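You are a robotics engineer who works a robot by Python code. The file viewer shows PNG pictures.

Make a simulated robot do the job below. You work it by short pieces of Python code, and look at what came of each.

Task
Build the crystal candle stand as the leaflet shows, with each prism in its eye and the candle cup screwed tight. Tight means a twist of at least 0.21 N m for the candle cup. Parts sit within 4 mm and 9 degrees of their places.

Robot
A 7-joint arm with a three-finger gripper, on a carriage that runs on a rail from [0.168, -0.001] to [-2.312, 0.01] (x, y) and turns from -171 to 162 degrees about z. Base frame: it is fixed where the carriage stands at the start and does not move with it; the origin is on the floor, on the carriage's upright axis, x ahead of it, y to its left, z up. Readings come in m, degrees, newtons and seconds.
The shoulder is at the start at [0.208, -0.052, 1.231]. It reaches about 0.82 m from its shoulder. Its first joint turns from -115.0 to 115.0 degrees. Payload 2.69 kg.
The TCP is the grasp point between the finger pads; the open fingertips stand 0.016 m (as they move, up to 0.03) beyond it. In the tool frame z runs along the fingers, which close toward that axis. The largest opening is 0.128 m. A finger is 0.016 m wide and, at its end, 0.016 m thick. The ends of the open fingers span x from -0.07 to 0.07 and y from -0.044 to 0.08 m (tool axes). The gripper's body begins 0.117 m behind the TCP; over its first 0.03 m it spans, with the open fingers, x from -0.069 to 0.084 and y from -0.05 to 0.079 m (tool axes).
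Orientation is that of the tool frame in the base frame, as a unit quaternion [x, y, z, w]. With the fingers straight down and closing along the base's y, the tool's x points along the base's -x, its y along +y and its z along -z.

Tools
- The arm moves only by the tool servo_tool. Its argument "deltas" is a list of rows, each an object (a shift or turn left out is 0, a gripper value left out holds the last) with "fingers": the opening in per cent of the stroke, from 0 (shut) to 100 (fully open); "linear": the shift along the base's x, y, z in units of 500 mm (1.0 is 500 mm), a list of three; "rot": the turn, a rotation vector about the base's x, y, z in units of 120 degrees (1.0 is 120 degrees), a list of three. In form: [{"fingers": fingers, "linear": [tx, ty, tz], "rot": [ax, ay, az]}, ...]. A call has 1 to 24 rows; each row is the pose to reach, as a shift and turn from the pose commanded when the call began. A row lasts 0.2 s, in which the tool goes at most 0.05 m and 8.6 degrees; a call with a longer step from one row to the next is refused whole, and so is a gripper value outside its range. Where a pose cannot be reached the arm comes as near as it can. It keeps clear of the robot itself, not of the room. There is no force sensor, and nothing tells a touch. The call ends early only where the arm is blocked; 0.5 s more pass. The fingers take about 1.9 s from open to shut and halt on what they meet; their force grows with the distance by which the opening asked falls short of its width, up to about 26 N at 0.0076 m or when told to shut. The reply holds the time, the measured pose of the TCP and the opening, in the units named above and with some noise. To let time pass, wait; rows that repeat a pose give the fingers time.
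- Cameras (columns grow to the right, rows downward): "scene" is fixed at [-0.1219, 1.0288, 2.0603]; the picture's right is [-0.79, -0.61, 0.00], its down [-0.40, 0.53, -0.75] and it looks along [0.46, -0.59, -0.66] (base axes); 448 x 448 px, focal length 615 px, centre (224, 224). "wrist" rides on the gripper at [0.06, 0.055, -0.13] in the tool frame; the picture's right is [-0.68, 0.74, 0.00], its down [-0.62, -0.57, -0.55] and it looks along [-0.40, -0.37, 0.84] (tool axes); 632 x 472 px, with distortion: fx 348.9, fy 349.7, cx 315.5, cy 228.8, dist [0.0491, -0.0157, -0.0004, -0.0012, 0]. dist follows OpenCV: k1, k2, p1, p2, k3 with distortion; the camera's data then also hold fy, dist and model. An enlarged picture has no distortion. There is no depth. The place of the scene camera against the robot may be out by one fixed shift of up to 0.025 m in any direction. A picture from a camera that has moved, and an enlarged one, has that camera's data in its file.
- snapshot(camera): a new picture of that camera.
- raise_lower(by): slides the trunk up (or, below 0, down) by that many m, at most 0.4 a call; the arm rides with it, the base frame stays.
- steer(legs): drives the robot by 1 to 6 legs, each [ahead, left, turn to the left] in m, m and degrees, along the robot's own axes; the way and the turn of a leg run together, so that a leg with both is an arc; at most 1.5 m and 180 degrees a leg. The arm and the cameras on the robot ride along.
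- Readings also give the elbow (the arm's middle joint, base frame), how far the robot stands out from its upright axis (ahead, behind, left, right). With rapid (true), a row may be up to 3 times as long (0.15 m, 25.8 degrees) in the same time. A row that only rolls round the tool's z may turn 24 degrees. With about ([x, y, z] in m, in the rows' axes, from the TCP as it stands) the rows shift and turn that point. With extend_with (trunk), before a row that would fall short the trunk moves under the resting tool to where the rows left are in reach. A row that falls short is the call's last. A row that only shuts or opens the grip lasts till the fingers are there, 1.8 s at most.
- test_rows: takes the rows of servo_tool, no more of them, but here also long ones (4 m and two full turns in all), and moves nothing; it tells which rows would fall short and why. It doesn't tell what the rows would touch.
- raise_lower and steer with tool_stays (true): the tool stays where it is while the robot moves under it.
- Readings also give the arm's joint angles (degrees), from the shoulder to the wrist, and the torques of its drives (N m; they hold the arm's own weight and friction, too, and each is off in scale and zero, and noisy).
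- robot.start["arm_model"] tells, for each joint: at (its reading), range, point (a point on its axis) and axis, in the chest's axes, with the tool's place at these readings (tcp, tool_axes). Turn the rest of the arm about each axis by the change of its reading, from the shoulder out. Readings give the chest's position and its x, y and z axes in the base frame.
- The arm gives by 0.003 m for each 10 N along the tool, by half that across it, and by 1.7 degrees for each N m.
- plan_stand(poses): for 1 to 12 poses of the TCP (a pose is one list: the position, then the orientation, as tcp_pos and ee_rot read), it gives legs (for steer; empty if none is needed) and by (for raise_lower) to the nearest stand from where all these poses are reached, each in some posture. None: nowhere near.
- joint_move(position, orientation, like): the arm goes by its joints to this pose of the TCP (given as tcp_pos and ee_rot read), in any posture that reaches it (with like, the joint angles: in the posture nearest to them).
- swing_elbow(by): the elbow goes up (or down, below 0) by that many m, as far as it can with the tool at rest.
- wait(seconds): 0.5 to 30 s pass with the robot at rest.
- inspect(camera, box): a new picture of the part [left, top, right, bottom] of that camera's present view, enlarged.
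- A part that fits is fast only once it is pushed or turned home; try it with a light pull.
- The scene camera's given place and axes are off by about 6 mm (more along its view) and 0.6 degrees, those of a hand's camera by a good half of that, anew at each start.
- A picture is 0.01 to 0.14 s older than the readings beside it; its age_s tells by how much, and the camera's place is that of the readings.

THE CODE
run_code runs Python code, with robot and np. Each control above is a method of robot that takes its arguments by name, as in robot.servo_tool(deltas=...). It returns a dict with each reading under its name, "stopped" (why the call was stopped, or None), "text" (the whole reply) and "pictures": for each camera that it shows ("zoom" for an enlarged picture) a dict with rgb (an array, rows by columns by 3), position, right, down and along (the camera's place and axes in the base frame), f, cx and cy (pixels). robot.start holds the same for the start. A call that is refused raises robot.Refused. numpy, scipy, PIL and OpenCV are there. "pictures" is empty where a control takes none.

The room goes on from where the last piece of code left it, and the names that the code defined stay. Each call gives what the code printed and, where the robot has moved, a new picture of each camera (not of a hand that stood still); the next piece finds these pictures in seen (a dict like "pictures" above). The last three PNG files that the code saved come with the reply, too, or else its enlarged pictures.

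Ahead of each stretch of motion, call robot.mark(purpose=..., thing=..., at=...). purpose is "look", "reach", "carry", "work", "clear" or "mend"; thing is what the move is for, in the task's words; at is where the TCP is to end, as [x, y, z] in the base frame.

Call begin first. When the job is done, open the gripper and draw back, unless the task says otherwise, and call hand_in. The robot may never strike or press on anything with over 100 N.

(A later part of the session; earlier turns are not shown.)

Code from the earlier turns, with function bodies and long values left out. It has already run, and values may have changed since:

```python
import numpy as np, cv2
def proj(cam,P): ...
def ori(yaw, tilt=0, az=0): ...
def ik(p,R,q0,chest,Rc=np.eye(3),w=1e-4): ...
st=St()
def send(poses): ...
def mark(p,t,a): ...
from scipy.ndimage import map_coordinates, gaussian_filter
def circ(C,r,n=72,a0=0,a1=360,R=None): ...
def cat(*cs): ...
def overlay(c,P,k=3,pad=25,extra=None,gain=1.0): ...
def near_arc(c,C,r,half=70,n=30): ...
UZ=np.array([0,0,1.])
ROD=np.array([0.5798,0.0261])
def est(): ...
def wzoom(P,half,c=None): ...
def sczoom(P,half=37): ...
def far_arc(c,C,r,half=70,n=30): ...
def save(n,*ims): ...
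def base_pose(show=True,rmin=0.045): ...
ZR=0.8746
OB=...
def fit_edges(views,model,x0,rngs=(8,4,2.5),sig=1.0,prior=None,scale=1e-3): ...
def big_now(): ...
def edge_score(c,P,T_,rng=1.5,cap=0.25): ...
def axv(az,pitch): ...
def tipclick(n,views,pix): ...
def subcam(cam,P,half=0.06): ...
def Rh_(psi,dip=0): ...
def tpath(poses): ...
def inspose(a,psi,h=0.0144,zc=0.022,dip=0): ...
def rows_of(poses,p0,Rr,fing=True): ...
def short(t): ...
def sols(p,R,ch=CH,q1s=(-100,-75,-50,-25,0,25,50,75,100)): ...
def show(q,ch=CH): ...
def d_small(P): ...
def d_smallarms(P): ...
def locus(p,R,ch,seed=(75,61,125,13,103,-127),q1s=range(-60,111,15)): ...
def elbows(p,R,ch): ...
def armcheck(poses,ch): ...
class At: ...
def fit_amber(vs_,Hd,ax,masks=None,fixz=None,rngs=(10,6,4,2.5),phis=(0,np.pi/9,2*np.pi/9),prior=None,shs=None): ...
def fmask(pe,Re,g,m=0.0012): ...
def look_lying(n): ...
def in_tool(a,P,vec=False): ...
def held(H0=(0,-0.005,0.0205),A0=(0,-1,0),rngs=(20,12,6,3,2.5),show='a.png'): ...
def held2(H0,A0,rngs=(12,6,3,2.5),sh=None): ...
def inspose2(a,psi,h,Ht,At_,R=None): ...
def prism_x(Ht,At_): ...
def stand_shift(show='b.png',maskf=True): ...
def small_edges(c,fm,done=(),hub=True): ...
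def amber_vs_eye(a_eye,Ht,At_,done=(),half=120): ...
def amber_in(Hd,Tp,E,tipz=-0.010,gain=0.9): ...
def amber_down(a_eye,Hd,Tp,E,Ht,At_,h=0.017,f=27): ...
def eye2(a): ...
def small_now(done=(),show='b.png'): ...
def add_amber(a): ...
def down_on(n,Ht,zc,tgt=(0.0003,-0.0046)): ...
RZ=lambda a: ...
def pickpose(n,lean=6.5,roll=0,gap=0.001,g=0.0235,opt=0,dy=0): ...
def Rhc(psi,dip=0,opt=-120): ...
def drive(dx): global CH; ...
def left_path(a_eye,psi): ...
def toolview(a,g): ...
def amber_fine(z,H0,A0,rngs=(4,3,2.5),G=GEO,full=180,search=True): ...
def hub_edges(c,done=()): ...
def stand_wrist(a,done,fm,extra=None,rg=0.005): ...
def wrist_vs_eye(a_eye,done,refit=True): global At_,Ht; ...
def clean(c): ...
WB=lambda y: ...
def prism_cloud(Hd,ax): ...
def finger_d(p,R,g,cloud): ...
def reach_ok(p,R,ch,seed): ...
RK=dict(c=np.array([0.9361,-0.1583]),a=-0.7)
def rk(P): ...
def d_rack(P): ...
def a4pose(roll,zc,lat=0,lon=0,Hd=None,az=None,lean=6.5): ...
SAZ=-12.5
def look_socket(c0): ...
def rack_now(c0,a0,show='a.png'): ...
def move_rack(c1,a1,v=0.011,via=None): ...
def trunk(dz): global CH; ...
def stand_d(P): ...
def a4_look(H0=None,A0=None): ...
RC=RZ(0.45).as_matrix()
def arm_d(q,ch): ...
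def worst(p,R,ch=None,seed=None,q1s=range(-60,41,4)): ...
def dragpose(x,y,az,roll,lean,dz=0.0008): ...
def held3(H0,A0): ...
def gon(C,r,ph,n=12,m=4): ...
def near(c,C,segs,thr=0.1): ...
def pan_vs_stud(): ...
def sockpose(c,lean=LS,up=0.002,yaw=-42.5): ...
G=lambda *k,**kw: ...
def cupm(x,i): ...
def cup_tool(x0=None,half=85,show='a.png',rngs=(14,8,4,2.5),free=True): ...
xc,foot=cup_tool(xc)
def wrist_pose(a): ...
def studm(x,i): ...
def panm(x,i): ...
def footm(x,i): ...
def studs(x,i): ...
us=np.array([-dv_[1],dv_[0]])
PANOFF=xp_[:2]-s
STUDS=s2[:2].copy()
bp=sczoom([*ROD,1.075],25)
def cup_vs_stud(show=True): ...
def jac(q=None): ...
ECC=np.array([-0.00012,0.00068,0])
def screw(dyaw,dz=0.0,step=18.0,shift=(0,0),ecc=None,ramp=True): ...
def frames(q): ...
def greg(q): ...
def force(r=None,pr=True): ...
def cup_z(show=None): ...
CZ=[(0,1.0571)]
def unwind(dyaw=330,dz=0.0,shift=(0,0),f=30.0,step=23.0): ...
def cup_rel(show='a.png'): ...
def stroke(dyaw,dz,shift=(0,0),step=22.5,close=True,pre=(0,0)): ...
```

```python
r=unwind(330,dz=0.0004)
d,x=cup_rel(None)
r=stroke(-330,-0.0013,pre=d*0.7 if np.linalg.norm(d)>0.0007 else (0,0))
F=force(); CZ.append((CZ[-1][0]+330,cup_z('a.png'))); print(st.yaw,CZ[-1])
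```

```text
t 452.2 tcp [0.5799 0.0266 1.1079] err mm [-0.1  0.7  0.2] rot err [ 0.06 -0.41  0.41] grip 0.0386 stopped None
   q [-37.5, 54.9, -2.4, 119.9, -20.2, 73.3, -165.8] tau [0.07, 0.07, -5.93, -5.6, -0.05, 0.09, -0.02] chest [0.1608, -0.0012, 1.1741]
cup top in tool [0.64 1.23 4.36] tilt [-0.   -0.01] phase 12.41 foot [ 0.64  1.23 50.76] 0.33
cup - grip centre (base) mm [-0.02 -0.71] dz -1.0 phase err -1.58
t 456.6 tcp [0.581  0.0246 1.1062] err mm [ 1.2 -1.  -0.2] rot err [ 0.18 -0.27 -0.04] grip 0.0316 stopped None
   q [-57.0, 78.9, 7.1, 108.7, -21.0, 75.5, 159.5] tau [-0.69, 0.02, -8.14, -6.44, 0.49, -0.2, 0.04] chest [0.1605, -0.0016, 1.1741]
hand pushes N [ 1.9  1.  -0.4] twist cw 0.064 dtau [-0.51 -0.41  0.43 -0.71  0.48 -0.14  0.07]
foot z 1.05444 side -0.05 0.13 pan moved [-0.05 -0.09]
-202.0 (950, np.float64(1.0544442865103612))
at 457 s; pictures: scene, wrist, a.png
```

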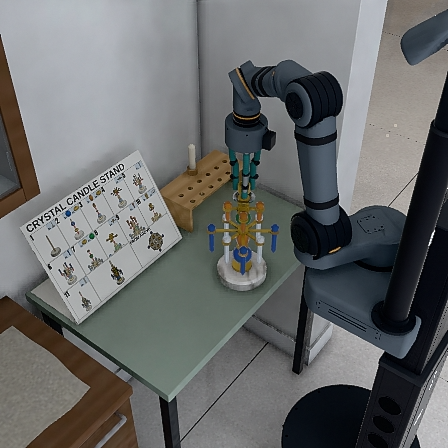

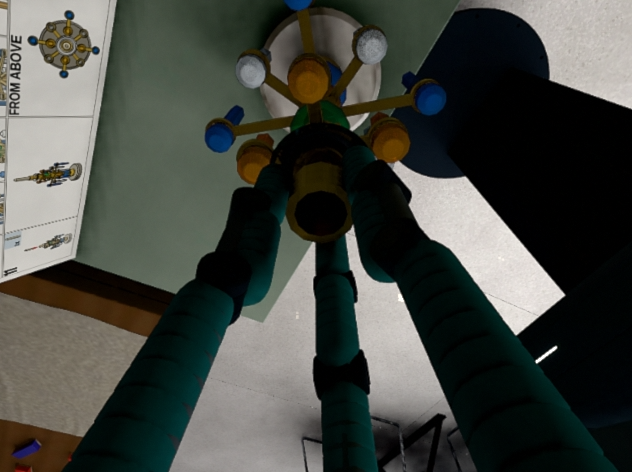

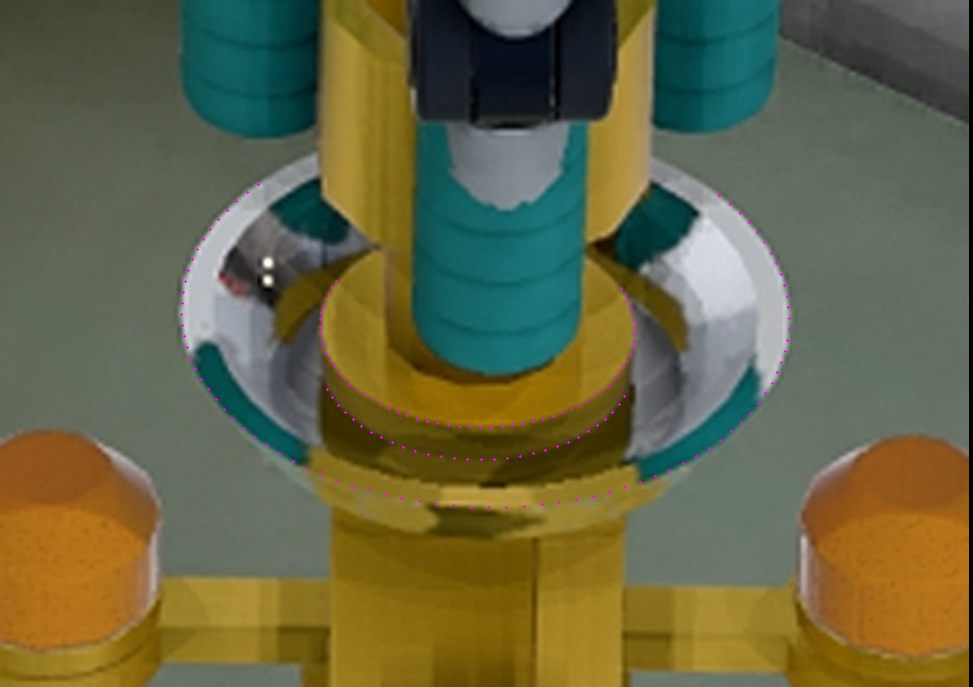

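```python
r=unwind(330,dz=0.0006)
d,x=cup_rel(None)
a=wzoom(np.r_[ROD,1.052],53); pw,Rw=wrist_pose(a); A1=a
save('b.png',np.clip((a['rgb'].astype(float)/255)**0.6*330,0,255).astype(np.uint8))
print('foot in wrist frame',pw+Rw.apply(x[:3]+[0,0,0.0464]))
A1F=pw+Rw.apply(x[:3]+[0,0,0.0464])
r=stroke(-330,-0.0013,pre=d*0.7 if np.linalg.norm(d)>0.0008 else (0,0))
F=force(); CZ.append((CZ[-1][0]+330,cup_z('a.png'))); print(st.yaw,CZ[-1])
```

```text
t 460.7 tcp [0.5809 0.0255 1.1073] err mm [0.9 0.1 0.3] rot err [ 0.16 -0.46  0.3 ] grip 0.0379 stopped None
   q [-38.0, 55.8, -2.0, 119.8, -19.9, 72.8, -166.0] tau [-0.35, 0.59, -6.35, -5.5, -0.06, -0.04, 0.01] chest [0.1595, 0.0, 1.176]
cup top in tool [-0.79  0.86  4.83] tilt [-0. -0.] phase 13.07 foot [-0.8   0.86 51.23] 0.3
cup - grip centre (base) mm [-0.61  0.66] dz -0.53 phase err -0.92
foot in wrist frame [0.5792 0.0278 1.0544]
t 465.0 tcp [0.5804 0.025  1.1061] err mm [ 1.1 -1.1  0.4] rot err [ 0.14 -0.49 -0.04] grip 0.0317 stopped None
   q [-62.0, 84.3, 9.6, 105.7, -21.0, 76.0, 158.7] tau [-0.31, 0.38, -8.7, -5.42, -0.08, 0.06, 0.01] chest [0.1597, -0.0002, 1.1762]
hand pushes N [-0.6 -0.1 -0.8] twist cw 0.031 dtau [-0.13 -0.05  0.4   0.33 -0.09  0.12  0.04]
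foot z 1.05355 side -0.06 0.14 pan moved [-0.1  -0.11]
-202.0 (1280, np.float64(1.0535509248449721))
at 465 s; pictures: scene, wrist, b.png, a.png
```

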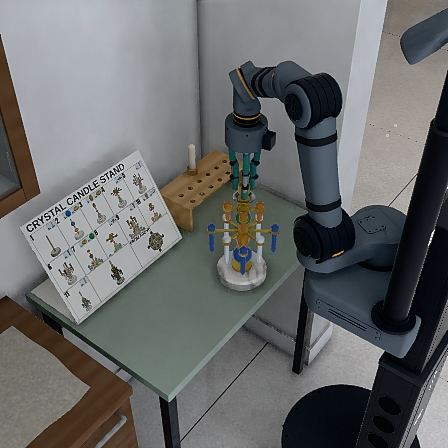

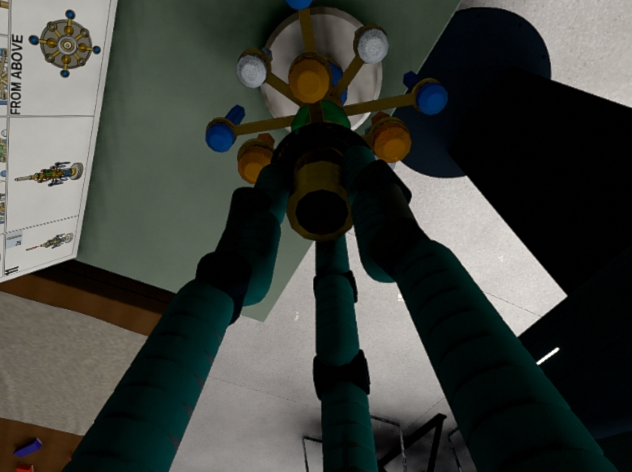

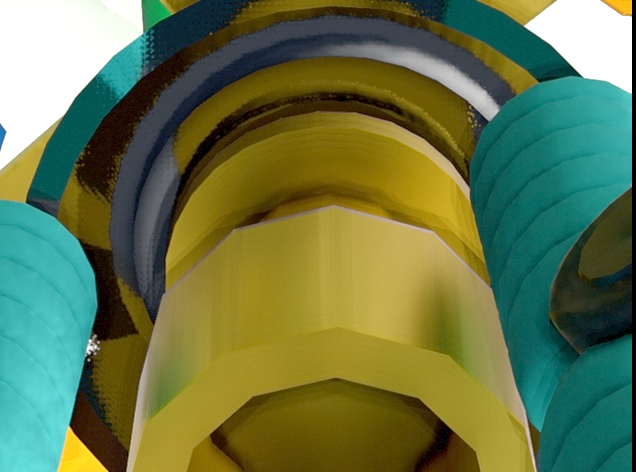

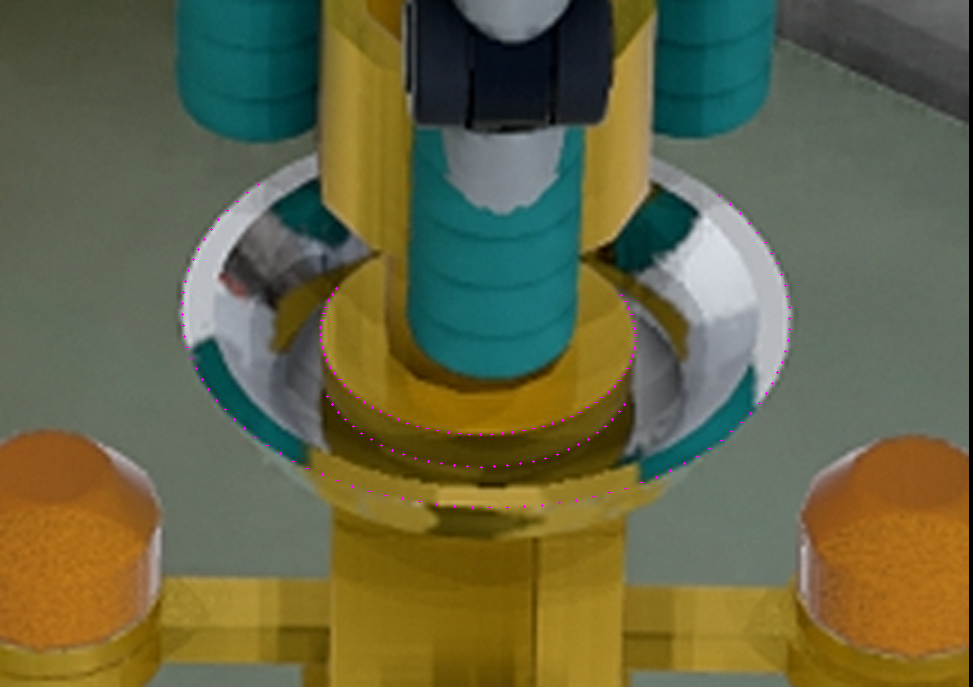

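```python
b=sczoom([*ROD,1.058],12)
def refl(b,z):
    an=np.degrees(np.arctan2(*(b['position'][:2]-ROD)[::-1]))
    m=lambda zr: cat(circ(np.r_[STUDS,zr],0.015,12,an+58,an+82),circ(np.r_[STUDS,zr],0.015,12,an-82,an-58))
    zs=np.arange(1.040,1.051,0.0002); sc=[edge_score(b,*m(zr),1.0,1.0) for zr in zs]
    print([(round(a_,4),round(s_,2)) for a_,s_ in zip(zs,sc)][::2]); zr=zs[np.argmax(sc)]; print('reflected top edge',zr,'floor',(zr+z+0.004)/2)
    return np.vstack([m(zr)[0],near_arc(b,np.r_[STUDS,z],0.015,90,20)[0]])
P=refl(b,CZ[-1][1])
save('a.png',overlay(b,P,3,pad=70,gain=1.8))
# wrist picture of the last return
rr=[]
an=np.degrees(np.arctan2(*(A1['position'][:2]-ROD)[::-1]))
zs=np.arange(1.036,1.060,0.0003)
for zr in zs:
    uv=proj(A1,circ(np.r_[A1F[:2],zr],0.015,30,an-25,an+25)[0]); rr.append(map_coordinates(A1['rgb'].astype(float).mean(-1),[uv[:,1],uv[:,0]],order=1).mean())
print([(round(a_,4),round(s_,1)) for a_,s_ in zip(zs,rr)])
```

```text
[(np.float64(1.04), np.float32(0.25)), (np.float64(1.0404), np.float32(0.27)), (np.float64(1.0408), np.float32(0.26)), (np.float64(1.0412), np.float32(0.21)), (np.float64(1.0416), np.float32(0.15)), (np.float64(1.042), np.float32(0.12)), (np.float64(1.0424), np.float32(0.1)), (np.float64(1.0428), np.float32(0.07)), (np.float64(1.0432), np.float32(0.08)), (np.float64(1.0436), np.float32(0.11)), (np.float64(1.044), np.float32(0.12)), (np.float64(1.0444), np.float32(0.14)), (np.float64(1.0448), np.float32(0.17)), (np.float64(1.0452), np.float32(0.17)), (np.float64(1.0456), np.float32(0.19)), (np.float64(1.046), np.float32(0.22)), (np.float64(1.0464), np.float32(0.3)), (np.float64(1.0468), np.float32(0.38)), (np.float64(1.0472), np.float32(0.49)), (np.float64(1.0476), np.float32(0.58)), (np.float64(1.048), np.float32(0.63)),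 (np.float64(1.0484), np.float32(0.63)), (np.float64(1.0488), np.float32(0.57)), (np.float64(1.0492), np.float32(0.51)), (np.float64(1.0496), np.float32(0.47)), (np.float64(1.05), np.float32(0.42)), (np.float64(1.0504), np.float32(0.38)), (np.float64(1.0508), np.float32(0.36))]
reflected top edge 1.0481999999999991 floor 1.0528754624224856
[(np.float64(1.036), np.float64(24.4)), (np.float64(1.0363), np.float64(25.6)), (np.float64(1.0366), np.float64(26.2)), (np.float64(1.0369), np.float64(26.8)), (np.float64(1.0372), np.float64(27.2)), (np.float64(1.0375), np.float64(27.0)), (np.float64(1.0378), np.float64(25.5)), (np.float64(1.0381), np.float64(23.2)), (np.float64(1.0384), np.float64(20.8)), (np.float64(1.0387), np.float64(19.2)), (np.float64(1.039), np.float64(17.8)), (np.float64(1.0393), np.float64(15.6)), (np.float64(1.0396), np.float64(13.4)), (np.float64(1.0399), np.float64(13.1)), (np.float64(1.0402), np.float64(14.4)), (np.float64(1.0405), np.float64(15.6)), (np.float64(1.0408), np.float64(16.1)), (np.float64(1.0411), np.float64(16.9)), (np.float64(1.0414), np.float64(17.6)), (np.float64(1.0417), np.float64(18.5)), (np.float64(1.042), np.float64(19.3)), (np.float64(1.0423), np.float64(20.0)), (np.float64(1.0426), np.float64(20.7)), (np.float64(1.0429), np.float64(21.4)), (np.float64(1.0432), np.float64(22.0)), (np.float64(1.0435), np.float64(22.3)), (np.float64(1.0438), np.float64(22.7)), (np.float64(1.0441), np.float64(23.1)), (np.float64(1.0444), np.float64(23.5)), (np.float64(1.0447), np.float64(24.0)), (np.float64(1.045), np.float64(24.1)), (np.float64(1.0453), np.float64(24.3)), (np.float64(1.0456), np.float64(24.6)), (np.float64(1.0459), np.float64(25.3)), (np.float64(1.0462), np.float64(26.4)), (np.float64(1.0465), np.float64(27.3)), (np.float64(1.0468), np.float64(27.6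)), (np.float64(1.0471), np.float64(26.4)), (np.float64(1.0474), np.float64(24.4)), (np.float64(1.0477), np.float64(22.4)), (np.float64(1.048), np.float64(20.5)), (np.float64(1.0483), np.float64(18.9)), (np.float64(1.0486), np.float64(17.4)), (np.float64(1.0489), np.float64(15.2)), (np.float64(1.0492), np.float64(12.7)), (np.float64(1.0495), np.float64(9.8)), (np.float64(1.0498), np.float64(6.6)), (np.float64(1.0501), np.float64(4.9)), (np.float64(1.0504), np.float64(4.7)), (np.float64(1.0507), np.float64(3.9)), (np.float64(1.051), np.float64(3.2)), (np.float64(1.0513), np.float64(4.2)), (np.float64(1.0516), np.float64(6.6)), (np.float64(1.0519), np.float64(8.2)), (np.float64(1.0522), np.float64(9.1)), (np.float64(1.0525), np.float64(9.2)), (np.float64(1.0528), np.float64(8.2)), (np.float64(1.0531), np.float64(6.7)), (np.float64(1.0534), np.float64(6.3)), (np.float64(1.0537), np.float64(6.1)), (np.float64(1.054), np.float64(7.5)), (np.float64(1.0543), np.float64(14.5)), (np.float64(1.0546), np.float64(22.4)), (np.float64(1.0549), np.float64(26.8)), (np.float64(1.0552), np.float64(30.0)), (np.float64(1.0555), np.float64(32.1)), (np.float64(1.0558), np.float64(33.2)), (np.float64(1.0561), np.float64(33.7)), (np.float64(1.0564), np.float64(33.1)), (np.float64(1.0567), np.float64(32.2)), (np.float64(1.057), np.float64(31.9)), (np.float64(1.0573), np.float64(32.8)), (np.float64(1.0576), np.float64(33.6)), (np.float64(1.0579), np.float64(34.0)), (np.float64(1.0582), np.float64(32.6)), (np.float64(1.0585), np.float64(30.7)), (np.float64(1.0588), np.float64(32.3)), (np.float64(1.0591), np.float64(34.1)), (np.float64(1.0594), np.float64(33.6)), (np.float64(1.0597), np.float64(32.7)), (np.float64(1.06), np.float64(32.1))]
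at 465 s; pictures: a.png
```

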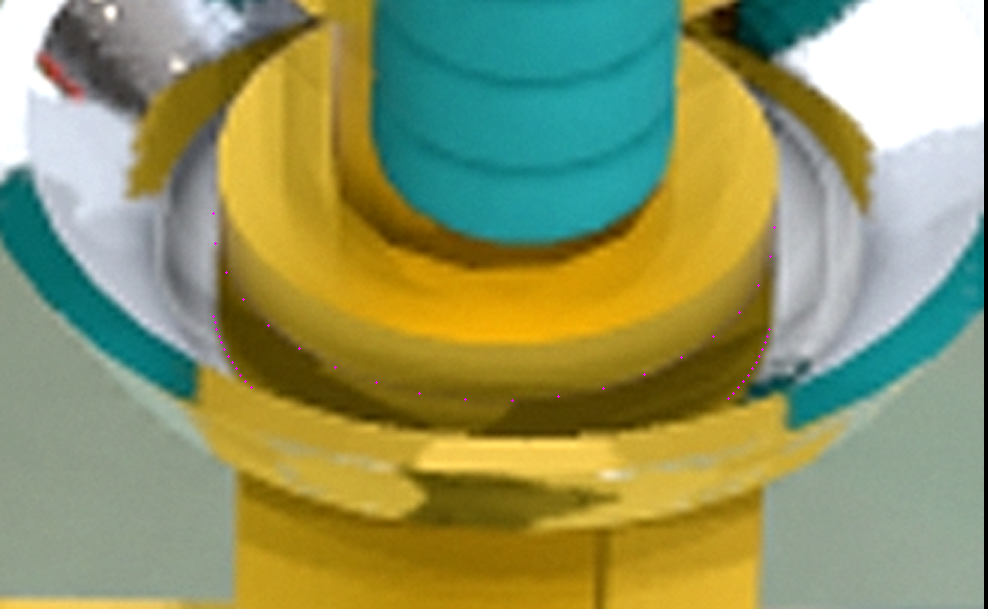

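```python
PC=STUDS+PANOFF
x1,e=fit_edges([bp],lambda x,i: circ(np.r_[PC+us*x[0],x[1]],x[2],90),[0,1.0603,0.0289],rngs=(4,2.5)); print('rim',x1,e)
x2,e=fit_edges([bp],lambda x,i: near_arc(bp,np.r_[PC+us*x1[0],x[0]],0.0037,100,30),[1.0522],rngs=(4,2.5,2)); print('hole',x2,e)
x3,e=fit_edges([bp],lambda x,i: far_arc(bp,np.r_[PC+us*x1[0],x[0]],x[1],115,60),[1.0522,0.0188],rngs=(6,4,2.5)); print('floor edge',x3,e)
save('a.png',overlay(bp,np.vstack([circ(np.r_[PC+us*x1[0],x1[1]],x1[2],90)[0],near_arc(bp,np.r_[PC+us*x1[0],x2[0]],0.0037,100,20)[0],far_arc(bp,np.r_[PC+us*x1[0],x3[0]],x3[1],115,60)[0]]),5,pad=10,gain=1.2))
```

```text
rim [-0.0001  1.0603  0.029 ] 0.11449430089566486
hole [1.0523] 0.175118132629007
floor edge [1.0524 0.0189] 0.19722080586688873
at 465 s; pictures: a.png
```

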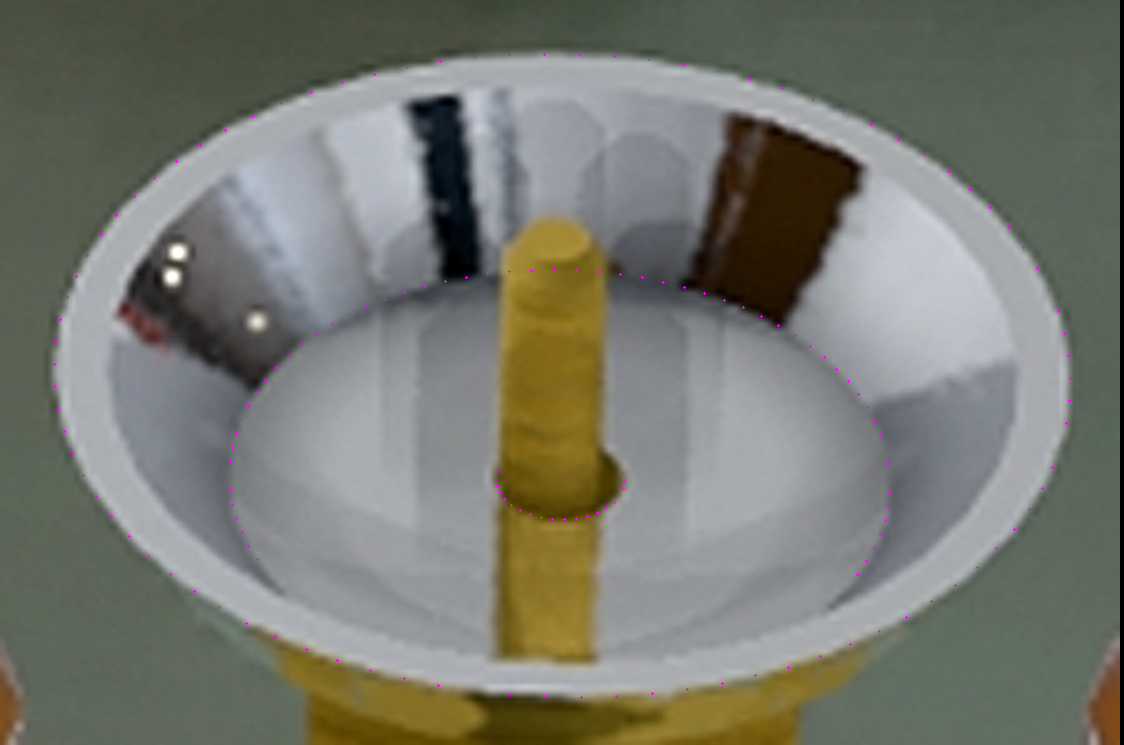

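```python
base_pose(show=False)
r=unwind(330,dz=0.0003)
d,x=cup_rel(None)
r=stroke(-285,-0.0011,pre=d*0.7 if np.linalg.norm(d)>0.0008 else (0,0))
F=force(); CZ.append((CZ[-1][0]+285,cup_z('a.png'))); print(st.yaw,CZ[-1]); base_pose(show=False)
```

```text
base shift mm [0.0733 0.0417] turn 0.0 0.21336082466206063
t 469.0 tcp [0.5802 0.0245 1.1057] err mm [ 0.6 -1.3 -0.3] rot err [ 0.   -0.26  0.3 ] grip 0.038 stopped None
   q [-37.6, 55.3, -2.3, 120.1, -20.1, 73.0, -165.9] tau [0.16, 0.16, -6.5, -5.22, -0.04, 0.05, -0.02] chest [0.1598, -0.0004, 1.1757]
cup top in tool [0.24 0.24 6.03] tilt [-0.   -0.01] phase 12.42 foot [ 0.23  0.24 52.43] 0.28
cup - grip centre (base) mm [0.51 0.23] dz 0.67 phase err -1.57
t 472.8 tcp [0.5798 0.0259 1.1056] err mm [ 1.  -0.3  0.7] rot err [ 0.16 -0.2  -0.16] grip 0.0306 stopped None
   q [-59.1, 81.2, 8.0, 107.6, -21.0, 75.8, 114.2] tau [0.1, 0.51, -7.62, -4.69, -0.38, -0.21, 0.04] chest [0.1588, -0.0002, 1.1746]
hand pushes N [-0.5 -1.3 -4.2] twist cw 0.055 dtau [ 0.28  0.08  1.06  1.02 -0.4  -0.14  0.07]
foot z 1.05271 side -0.14 0.24 pan moved [-0.24  0.02]
-157.0 (1565, np.float64(1.0527107142981165))
base shift mm [0.0523 0.038 ] turn 0.0 0.23828511679679798
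at 473 s; pictures: scene, wrist, a.png
```

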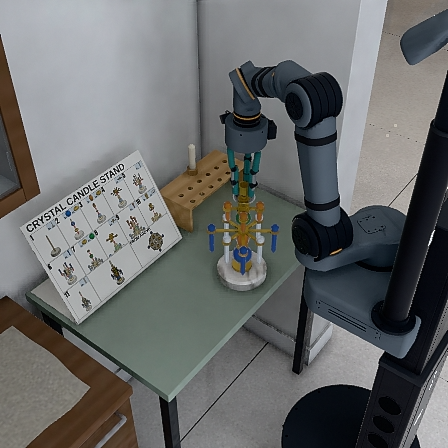

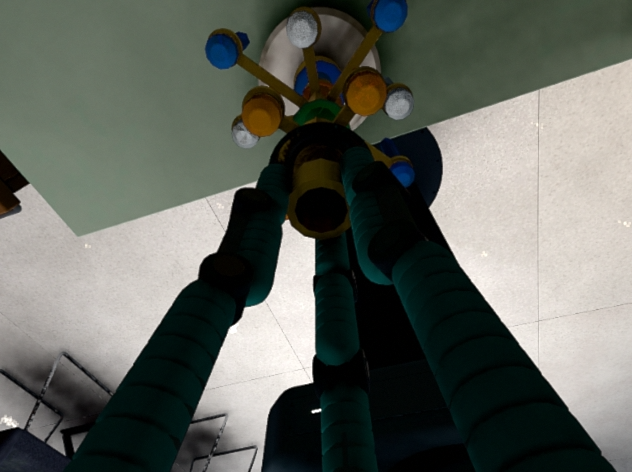

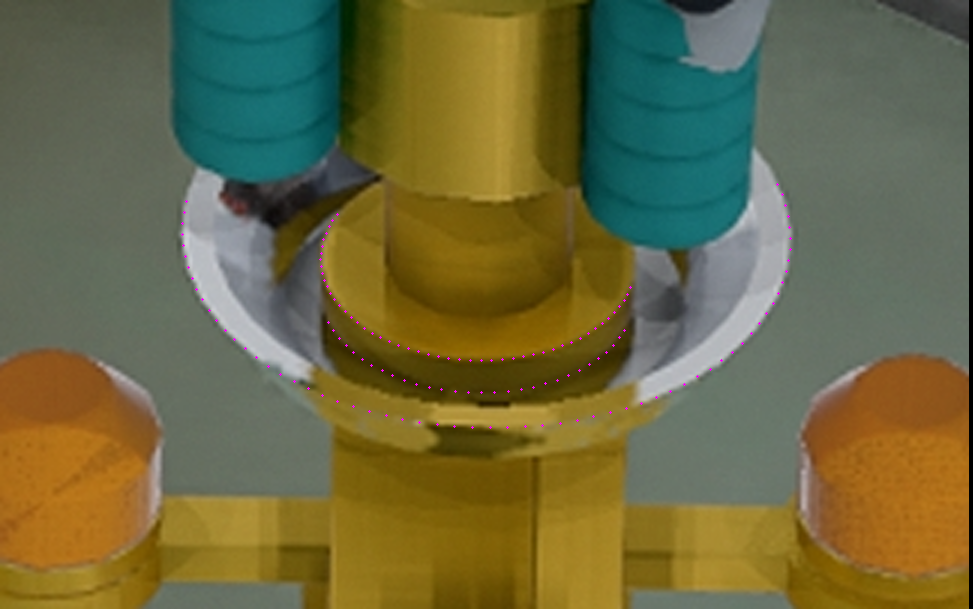

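```python
r=stroke(-45,0.0,close=False)
F=force(); CZ.append((CZ[-1][0]+45,cup_z(None))); print(st.yaw,CZ[-1]); base_pose(show=False)
```

```text
t 473.8 tcp [0.5801 0.0263 1.1055] err mm [0.8 0.2 0.6] rot err [-0.07 -0.34 -0.15] grip 0.0306 stopped None
   q [-60.5, 82.6, 8.6, 106.8, -21.1, 75.8, 159.3] tau [0.39, 1.07, -7.26, -4.42, -0.87, 0.09, 0.04] chest [0.1591, -0.0, 1.1746]
hand pushes N [-2.6 -2.2 -3.8] twist cw 0.059 dtau [ 0.57  0.64  1.64  1.33 -0.88  0.15  0.07]
foot z 1.05256 side -0.11 0.21 pan moved [-0.14 -0.12]
-202.0 (1610, np.float64(1.0525622118428295))
base shift mm [0.0333 0.0343] turn 0.0 0.23049784964067332
at 474 s; pictures: scene, wrist, 1451_zoom.png, 1453_zoom.png
```

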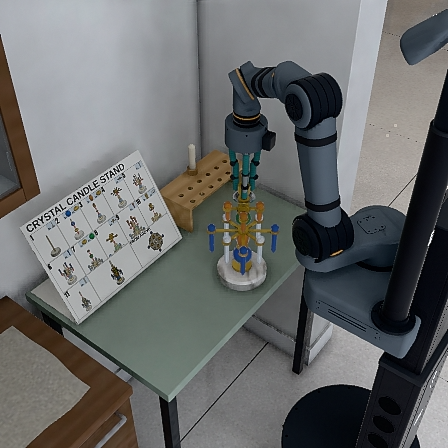

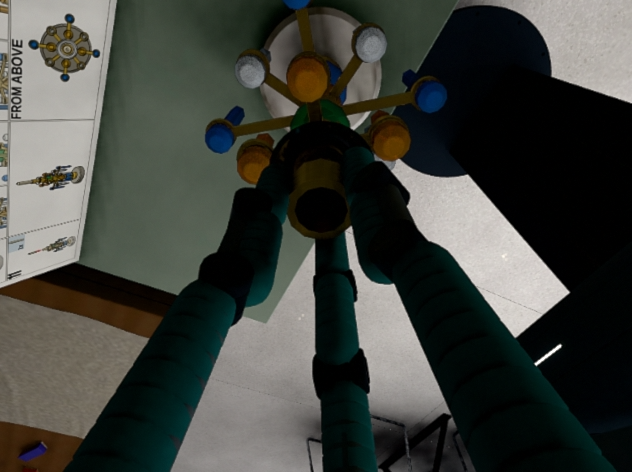

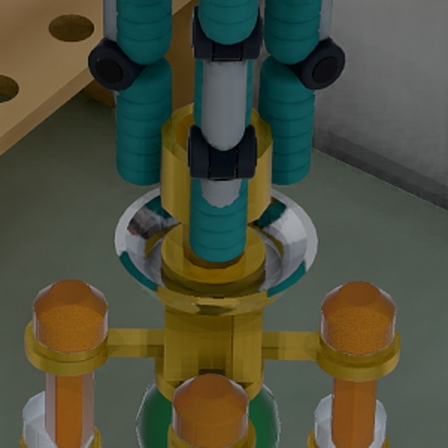

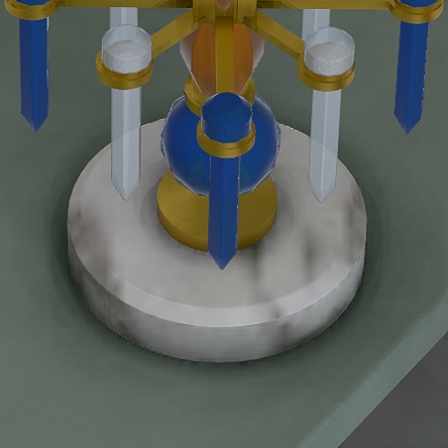

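```python
r=unwind(270,dz=0.0006,shift=(0.0002,0.0002))
d,x=cup_rel(None)
r=stroke(-45,-0.0008,pre=d*0.7 if np.linalg.norm(d)>0.0008 else (0,0)); tot=1610+45
def tw(r=None):
    r=r or st.last; return r['joint torques'][6]+0.03
F=force()
while tw()<0.15 and tot<1790:
    r=screw(-20,dz=-0.00005,step=20); tot+=20; F=force(); print('total',tot)
CZ.append((tot,cup_z('a.png'))); print(st.yaw,CZ[-1]); base_pose(show=False)
```

```text
t 477.3 tcp [0.5802 0.0246 1.106 ] err mm [ 0.4 -0.7  0.5] rot err [-0.22 -0.29  0.14] grip 0.0386 stopped None
   q [-45.3, 65.1, 1.1, 116.3, -20.4, 73.3, -107.9] tau [0.07, 0.19, -6.64, -5.7, 0.01, 0.11, 0.03] chest [0.1591, -0.0006, 1.1751]
cup top in tool [-0.47 -0.13  5.99] tilt [ 0.   -0.01] phase 11.4 foot [-0.48 -0.14 52.39] 0.36
cup - grip centre (base) mm [1.06 0.19] dz 0.63 phase err -2.59
t 479.1 tcp [0.5804 0.0251 1.1055] err mm [ 0.3 -0.1  0.8] rot err [-0.11 -0.02 -0.27] grip 0.0303 stopped None
   q [-48.0, 68.2, 2.9, 114.3, -20.7, 73.8, -63.0] tau [0.61, 1.11, -5.74, -4.99, -0.25, -0.42, 0.01] chest [0.1583, -0.0008, 1.1754]
hand pushes N [ 1.  -1.5 -4.9] twist cw 0.046 dtau [ 0.79  0.68  1.63  0.32 -0.26 -0.41  0.04]
t 479.6 tcp [0.5803 0.025  1.1055] err mm [ 0.5 -0.1  0.9] rot err [-0.22 -0.24 -0.02] grip 0.0303 stopped None
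   q [-49.1, 69.5, 3.4, 113.6, -20.8, 74.0, -43.5] tau [-0.27, 0.79, -6.36, -4.39, -0.08, -0.25, 0.02] chest [0.1585, -0.0011, 1.1753]
hand pushes N [ 0.6 -0.6 -5. ] twist cw 0.041 dtau [-0.09  0.36  1.08  0.9  -0.09 -0.24  0.05]
total 1675
t 480.3 tcp [0.5801 0.0249 1.1054] err mm [ 0.5 -0.3  0.8] rot err [-0.13 -0.1  -0.14] grip 0.0303 stopped None
   q [-50.2, 70.9, 3.9, 113.1, -20.8, 74.2, -23.8] tau [0.68, 1.24, -6.13, -4.12, -0.47, -0.01, -0.03] chest [0.1605, 0.0004, 1.1762]
hand pushes N [-1.2 -1.5 -4.3] twist cw 0.007 dtau [ 0.86  0.81  1.38  1.17 -0.49  0.   -0.  ]
total 1695
t 480.8 tcp [0.5799 0.0249 1.1054] err mm [ 0.5 -0.5  0.9] rot err [-0.11  0.04 -0.09] grip 0.0303 stopped None
   q [-51.2, 72.1, 4.3, 112.5, -20.9, 74.3, -4.1] tau [0.13, 1.05, -6.43, -3.96, -0.52, -0.13, 0.05] chest [0.1604, 0.0004, 1.1762]
hand pushes N [-1.  -1.7 -5. ] twist cw 0.068 dtau [ 0.31  0.62  1.17  1.36 -0.54 -0.1   0.08]
total 1715
t 481.5 tcp [0.5804 0.0255 1.1057] err mm [ 1.1 -0.1  1.2] rot err [ 0.    0.   -0.13] grip 0.0303 stopped None
   q [-52.0, 73.2, 5.0, 111.8, -20.9, 74.7, 15.6] tau [0.32, 0.66, -6.51, -4.69, 0.01, -0.22, 0.07] chest [0.16, 0.0004, 1.1762]
hand pushes N [ 0.7 -0.5 -4.6] twist cw 0.1 dtau [ 0.5   0.23  1.24  0.66 -0.01 -0.19  0.1 ]
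total 1735
t 482.1 tcp [0.5802 0.0256 1.1056] err mm [ 1.  -0.2  1.2] rot err [ 0.    0.   -0.09] grip 0.0303 stopped None
   q [-53.1, 74.3, 5.3, 111.3, -20.9, 74.7, 35.5] tau [-0.56, 0.65, -6.48, -3.85, 0.09, 0.24, 0.08] chest [0.1604, -0.0, 1.1762]
hand pushes N [-0.8  0.4 -5. ] twist cw 0.102 dtau [-0.38  0.22  1.38  1.57  0.07  0.28  0.11]
total 1755
t 482.8 tcp [0.58   0.0257 1.1056] err mm [ 0.7 -0.3  1.2] rot err [ 0.08 -0.09  0.19] grip 0.0303 stopped None
   q [-54.0, 75.4, 5.7, 110.9, -20.9, 74.8, 54.9] tau [0.12, 0.6, -6.96, -4.19, 0.27, 0.55, 0.08] chest [0.1606, -0.0001, 1.1762]
hand pushes N [-1.5  1.2 -2.7] twist cw 0.12 dtau [0.3  0.17 1.03 1.3  0.25 0.6  0.11]
total 1775
t 483.4 tcp [0.58   0.026  1.1055] err mm [ 0.6 -0.2  1.2] rot err [ 0.06 -0.1   0.34] grip 0.0303 stopped None
   q [-54.8, 76.3, 6.2, 110.2, -20.9, 75.0, 74.8] tau [-0.52, 0.17, -7.53, -5.15, 0.61, -0.03, 0.23] chest [0.16, -0.0001, 1.1762]
hand pushes N [ 1.5  1.2 -3.1] twist cw 0.251 dtau [-0.34 -0.26  0.63  0.42  0.59  0.03  0.26]
total 1795
foot z 1.05204 side 0.03 0.22 pan moved [-0.27  0.2 ]
-117.0 (1795, np.float64(1.0520434605404099))
base shift mm [0.0381 0.0441] turn 0.0 0.23020915355691055
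at 483 s; pictures: scene, wrist, a.png
```

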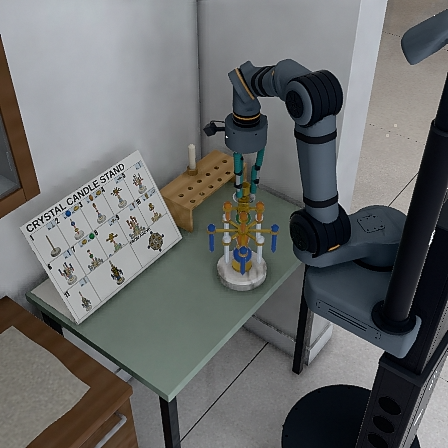

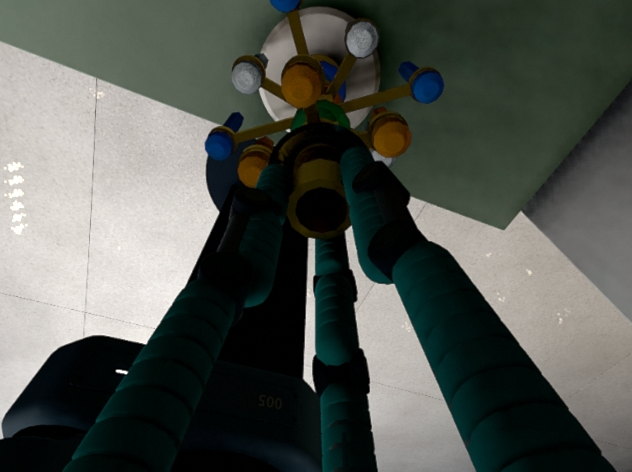

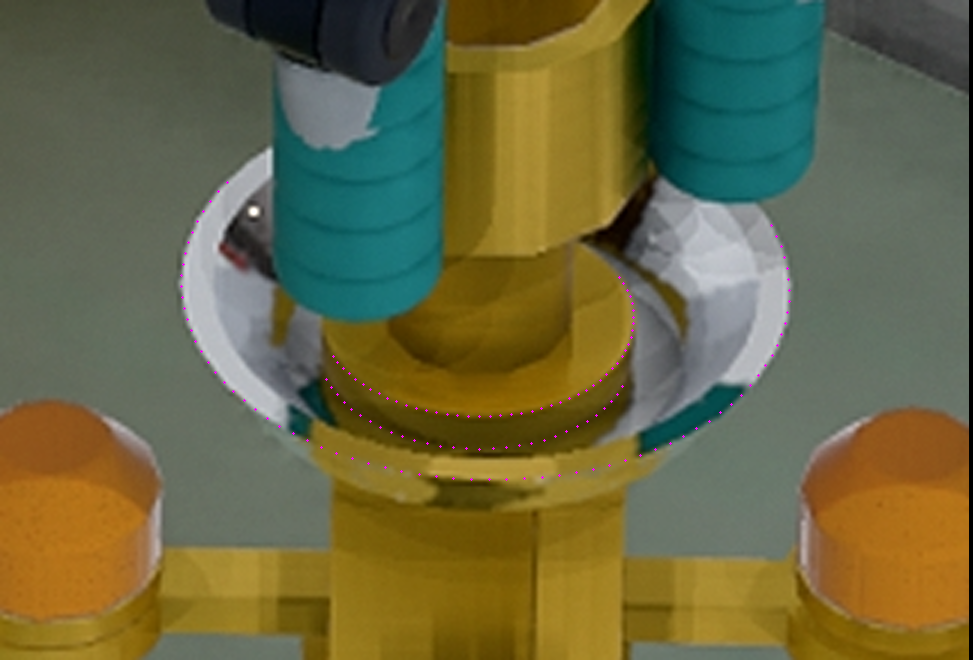

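```python
ph0=cup_tool(np.r_[xc[:5],np.radians(13)/30],show=None,free=False)[0][5]
r=screw(-6,dz=-0.0003,step=20); tot+=6; F=force()
ph1=cup_tool(np.r_[xc[:5],np.radians(13)/30],show='a.png',free=False)[0][5]
base_pose(show=False); big_now(); cup_z(None)
```

```text
cup top in tool [1.04 0.95 5.87] tilt [ 0.   -0.01] phase 9.47 foot [ 1.03  0.95 52.27] 0.35
t 483.9 tcp [0.58   0.026  1.1055] err mm [ 0.6 -0.3  1.5] rot err [ 0.05 -0.1   0.23] grip 0.0303 stopped None
   q [-55.1, 76.5, 6.4, 110.1, -20.9, 75.0, 80.9] tau [-0.72, 0.24, -6.35, -4.8, 0.53, -0.03, 0.21] chest [0.1587, -0.0007, 1.1764]
hand pushes N [ 1.4  1.1 -5.8] twist cw 0.23 dtau [-0.54 -0.19  1.87  0.78  0.51  0.03  0.24]
cup top in tool [1.06 1.   5.77] tilt [ 0.   -0.01] phase 9.45 foot [ 1.06  1.   52.17] 0.33
base shift mm [0.0386 0.0404] turn 0.0 0.22462508009486454
big hub [0.5796 0.0263] yaw 36.69 0.5
foot z 1.05202 side 0.04 0.25 pan moved [-0.3   0.24]
at 484 s; pictures: scene, wrist, a.png
```

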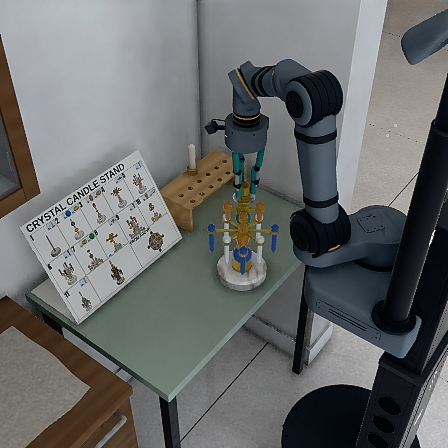

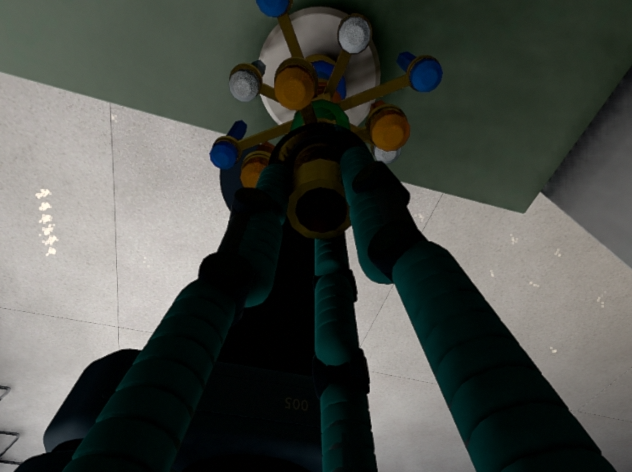

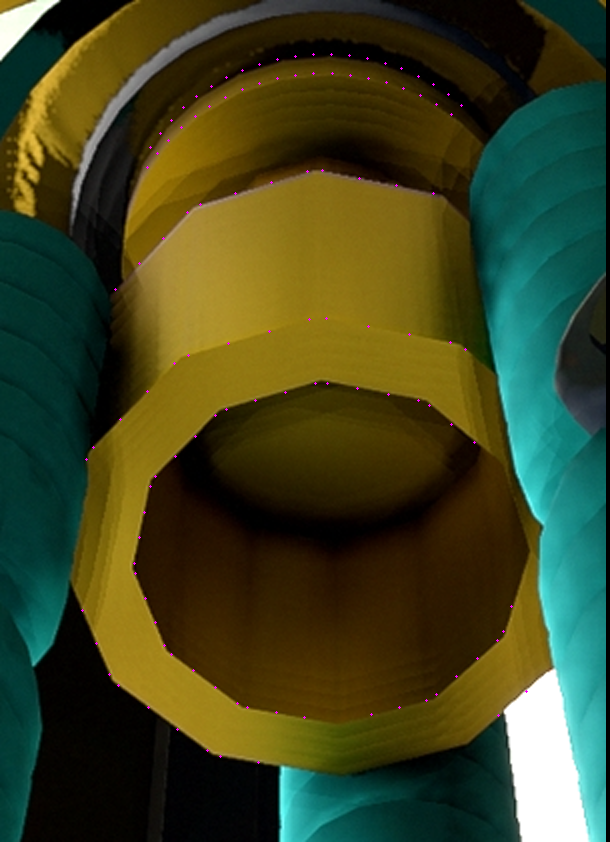

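```python
r=screw(-15,dz=0,step=20,shift=(-0.0002,-0.0001)); tot+=15; F=force()
ph1=cup_tool(np.r_[0.001,0.001,xc[2:5],np.radians(9)/30],show='a.png',free=False)[0][5]
base_pose(show=False); big_now(); cup_z(None)
```

```text
t 484.4 tcp [0.5792 0.0254 1.1066] err mm [-0.2 -0.9  2.6] rot err [ 0.04 -0.11  0.31] grip 0.0303 stopped None
   q [-55.7, 77.2, 6.7, 109.7, -21.0, 75.1, 95.7] tau [-0.5, 0.35, -6.76, -4.57, 0.37, -0.18, 0.25] chest [0.1588, -0.0006, 1.1764]
hand pushes N [ 1.4  0.4 -6.4] twist cw 0.265 dtau [-0.32 -0.08  1.57  1.06  0.35 -0.12  0.28]
cup top in tool [1.06 1.01 5.77] tilt [ 0.   -0.01] phase 9.4 foot [ 1.06  1.01 52.17] 0.32
base shift mm [0.048  0.0342] turn 0.0 0.2211091055086654
big hub [0.5797 0.0263] yaw 36.75 0.53
foot z 1.05203 side -0.05 0.24 pan moved [-0.36  0.3 ]
at 484 s; pictures: scene, wrist, a.png
```

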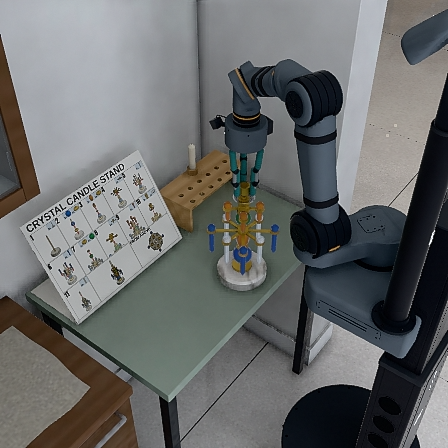

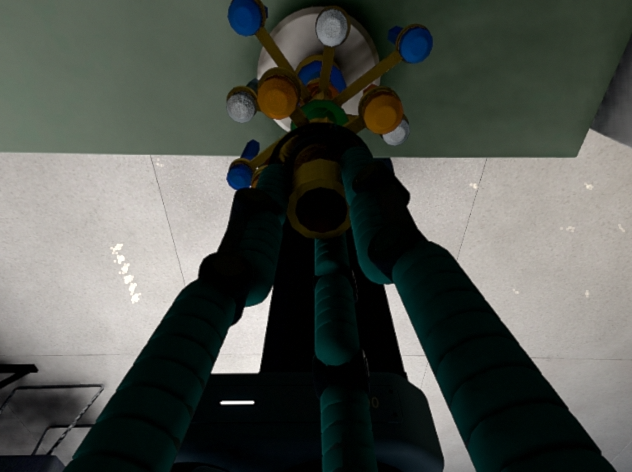

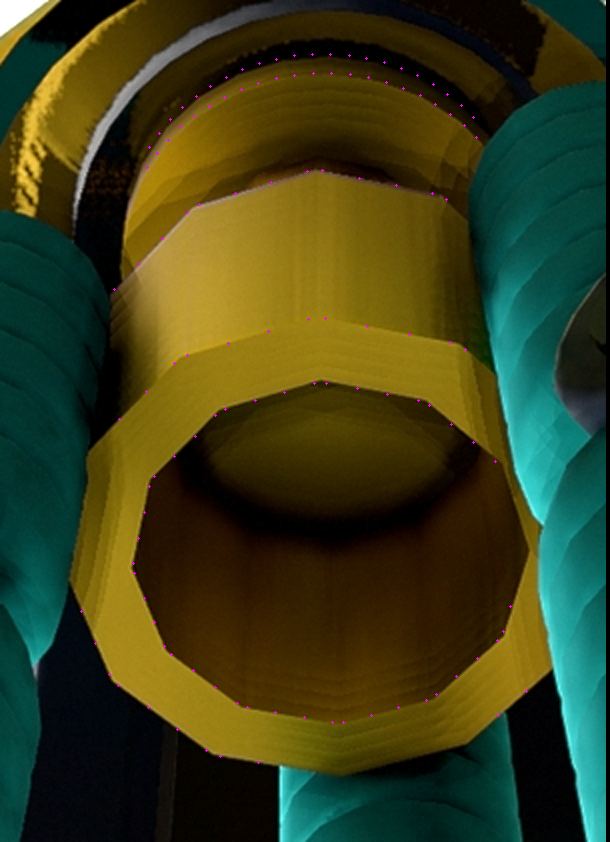

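```python
r=screw(-24,dz=0,step=13); tot+=24; F=force()
ph1=cup_tool(np.r_[0.001,0.001,xc[2:5],np.radians(9)/30],show='a.png',free=False)[0][5]
base_pose(show=False); big_now(); cup_z(None)
```

```text
t 485.3 tcp [0.5792 0.0256 1.1065] err mm [-0.4 -0.8  2.5] rot err [ 0.02 -0.11  0.89] grip 0.0303 stopped None
   q [-56.7, 78.3, 7.0, 109.2, -21.0, 75.2, 119.0] tau [0.0, 1.0, -7.38, -4.41, 0.2, 0.25, 0.33] chest [0.1591, -0.0006, 1.1764]
hand pushes N [-0.5  0.3 -4.2] twist cw 0.357 dtau [0.18 0.57 1.09 1.28 0.19 0.32 0.36]
cup top in tool [0.92 0.88 6.24] tilt [ 0.   -0.01] phase 9.37 foot [ 0.91  0.88 52.64] 0.41
base shift mm [0.0503 0.0459] turn 0.0 0.24047151937511008
big hub [0.5797 0.0263] yaw 36.8 0.53
foot z 1.05195 side -0.13 0.19 pan moved [-0.42  0.38]
at 485 s; pictures: scene, wrist, a.png
```

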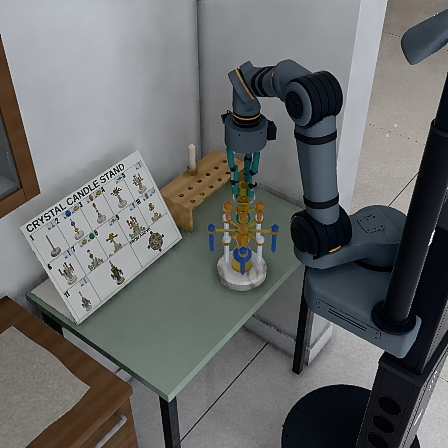

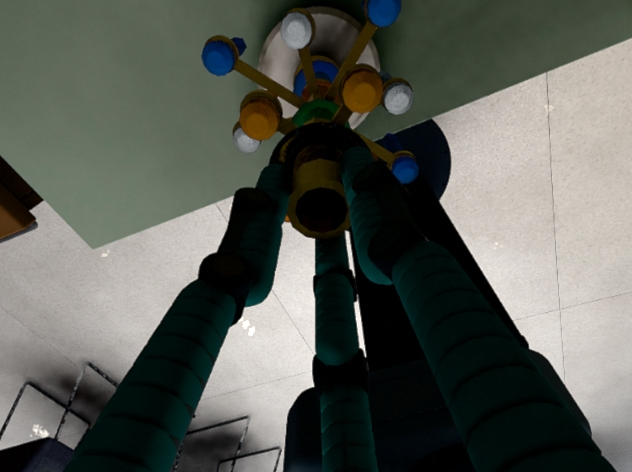

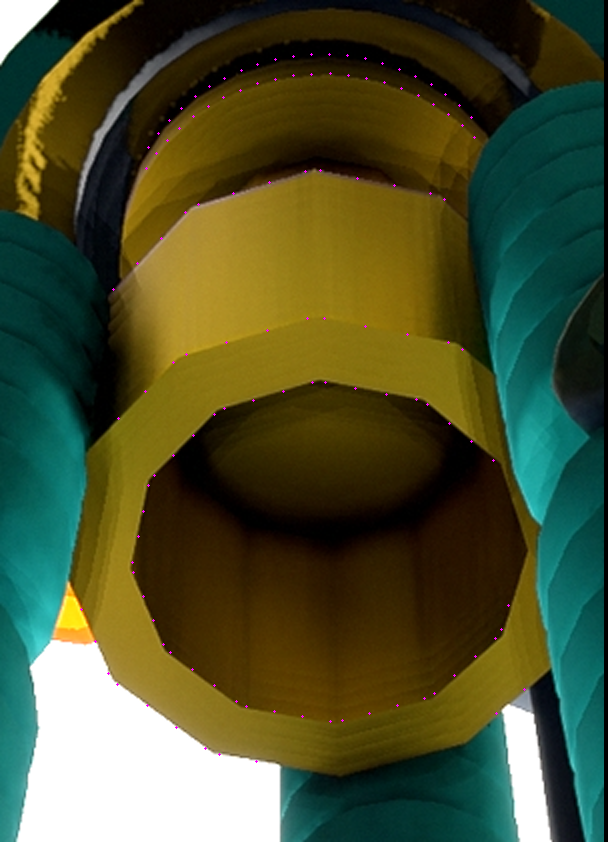

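```python
ZCUP=1.0520
def cyl_ob(C,r,z0,z1):
    def f(P):
        dr=np.linalg.norm(P[:,:2]-C,axis=1)-r; dz=np.maximum(z0-P[:,2],P[:,2]-z1)
        return np.where((dr>0)&(dz>0),np.hypot(dr,dz),np.maximum(dr,dz))
    return f
OB['cup']=cyl_ob(ROD,0.016,ZCUP,ZCUP+0.0464)
def stand_d(P):
    ks=['rod','small','smallarms']+[k for k in OB if k.startswith('am')]+['candle','bigarms','cup']
    return np.minimum.reduce([OB[k](P) for k in ks])
CH=np.array(st.last['chest position'])
def candpose(lean,yaw=-42.5,ztips=0.940):
    R=ori(yaw,lean,SAZ); return np.r_[RK['c'],ZR+0.010]-R.apply(UZ)*(ztips-ZR-0.010+0.0295),R
q0=[-8.3,28,72.8,35.5,-19.7,73.3,2.3]
for lean in (2,3,4,5,6,7):
    p,R=candpose(lean)
    for dz in (0,0.05):
        q,e1,e2=ik(p,R,q0,CH+[0,0,dz],RC); q2,e3,e4=ik(p-R.apply(UZ)*0.055,R,q,CH+[0,0,dz],RC)
        print(lean,dz,p.round(4),q.round(0),round(e1*1000,1),arm_d(q,CH+[0,0,dz]),'| up',q2.round(0),round(e3*1000,1),arm_d(q2,CH+[0,0,dz]))
b=sczoom([*RK['c'],0.93],37); save('a.png',cv2.resize(b['rgb'],None,fx=2,fy=2))
```

```text
2 0 [ 0.906  -0.1579  0.9694] [ 13.   0.  75.  16. -32. 102.  -2.] 6.0 90 | up [ 13.  -0.  69.  16. -35. 109.  -5.] 8.9 103
2 0.05 [ 0.906  -0.1579  0.9694] [ 13.   0.  81.  16. -29.  96.   1.] 4.5 116 | up [ 13.  -0.  75.  16. -32. 103.  -3.] 5.6 131
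3 0 [ 0.9046 -0.1576  0.9694] [ 13.   0.  75.  16. -32. 102.  -2.] 3.9 90 | up [ 13.  -0.  69.  16. -35. 109.  -5.] 6.5 103
3 0.05 [ 0.9046 -0.1576  0.9694] [ 13.   0.  81.  16. -29.  96.   1.] 2.4 116 | up [ 13.  -0.  75.  16. -32. 103.  -3.] 3.2 132
4 0 [ 0.9031 -0.1573  0.9693] [ 13.   0.  75.  16. -32. 102.  -2.] 1.7 90 | up [ 13.  -0.  69.  16. -35. 109.  -6.] 4.0 103
4 0.05 [ 0.9031 -0.1573  0.9693] [ 13.   1.  80.  16. -29.  95.   1.] 0.2 116 | up [ 13.  -0.  75.  16. -32. 103.  -3.] 0.7 132
5 0 [ 0.9017 -0.157   0.9692] [  9.   6.  73.  21. -29.  97.  -1.] 0.0 91 | up [ 13.   0.  69.  16. -35. 109.  -6.] 1.5 104
5 0.05 [ 0.9017 -0.157   0.9692] [  3.  13.  76.  27. -25.  86.   1.] 0.0 120 | up [  5.  12.  69.  28. -28.  94.  -1.] 0.0 137
6 0 [ 0.9003 -0.1566  0.969 ] [  2.  15.  69.  29. -26.  91.  -1.] 0.0 92 | up [  7.   8.  65.  25. -31. 102.  -4.] 0.0 106
6 0.05 [ 0.9003 -0.1566  0.969 ] [ -2.  20.  74.  31. -23.  82.   1.] 0.0 122 | up [ -1.  19.  67.  33. -25.  88.  -1.] 0.0 139
7 0 [ 0.8988 -0.1563  0.9689] [ -2.  21.  67.  33. -24.  86.  -0.] 0.0 93 | up [  1.  17.  62.  32. -28.  95.  -3.] 0.0 108
7 0.05 [ 0.8988 -0.1563  0.9689] [ -6.  25.  72.  35. -21.  78.   1.] 0.0 124 | up [ -5.  25.  65.  37. -24.  84.  -1.] 0.0 141
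at 485 s; pictures: a.png
```

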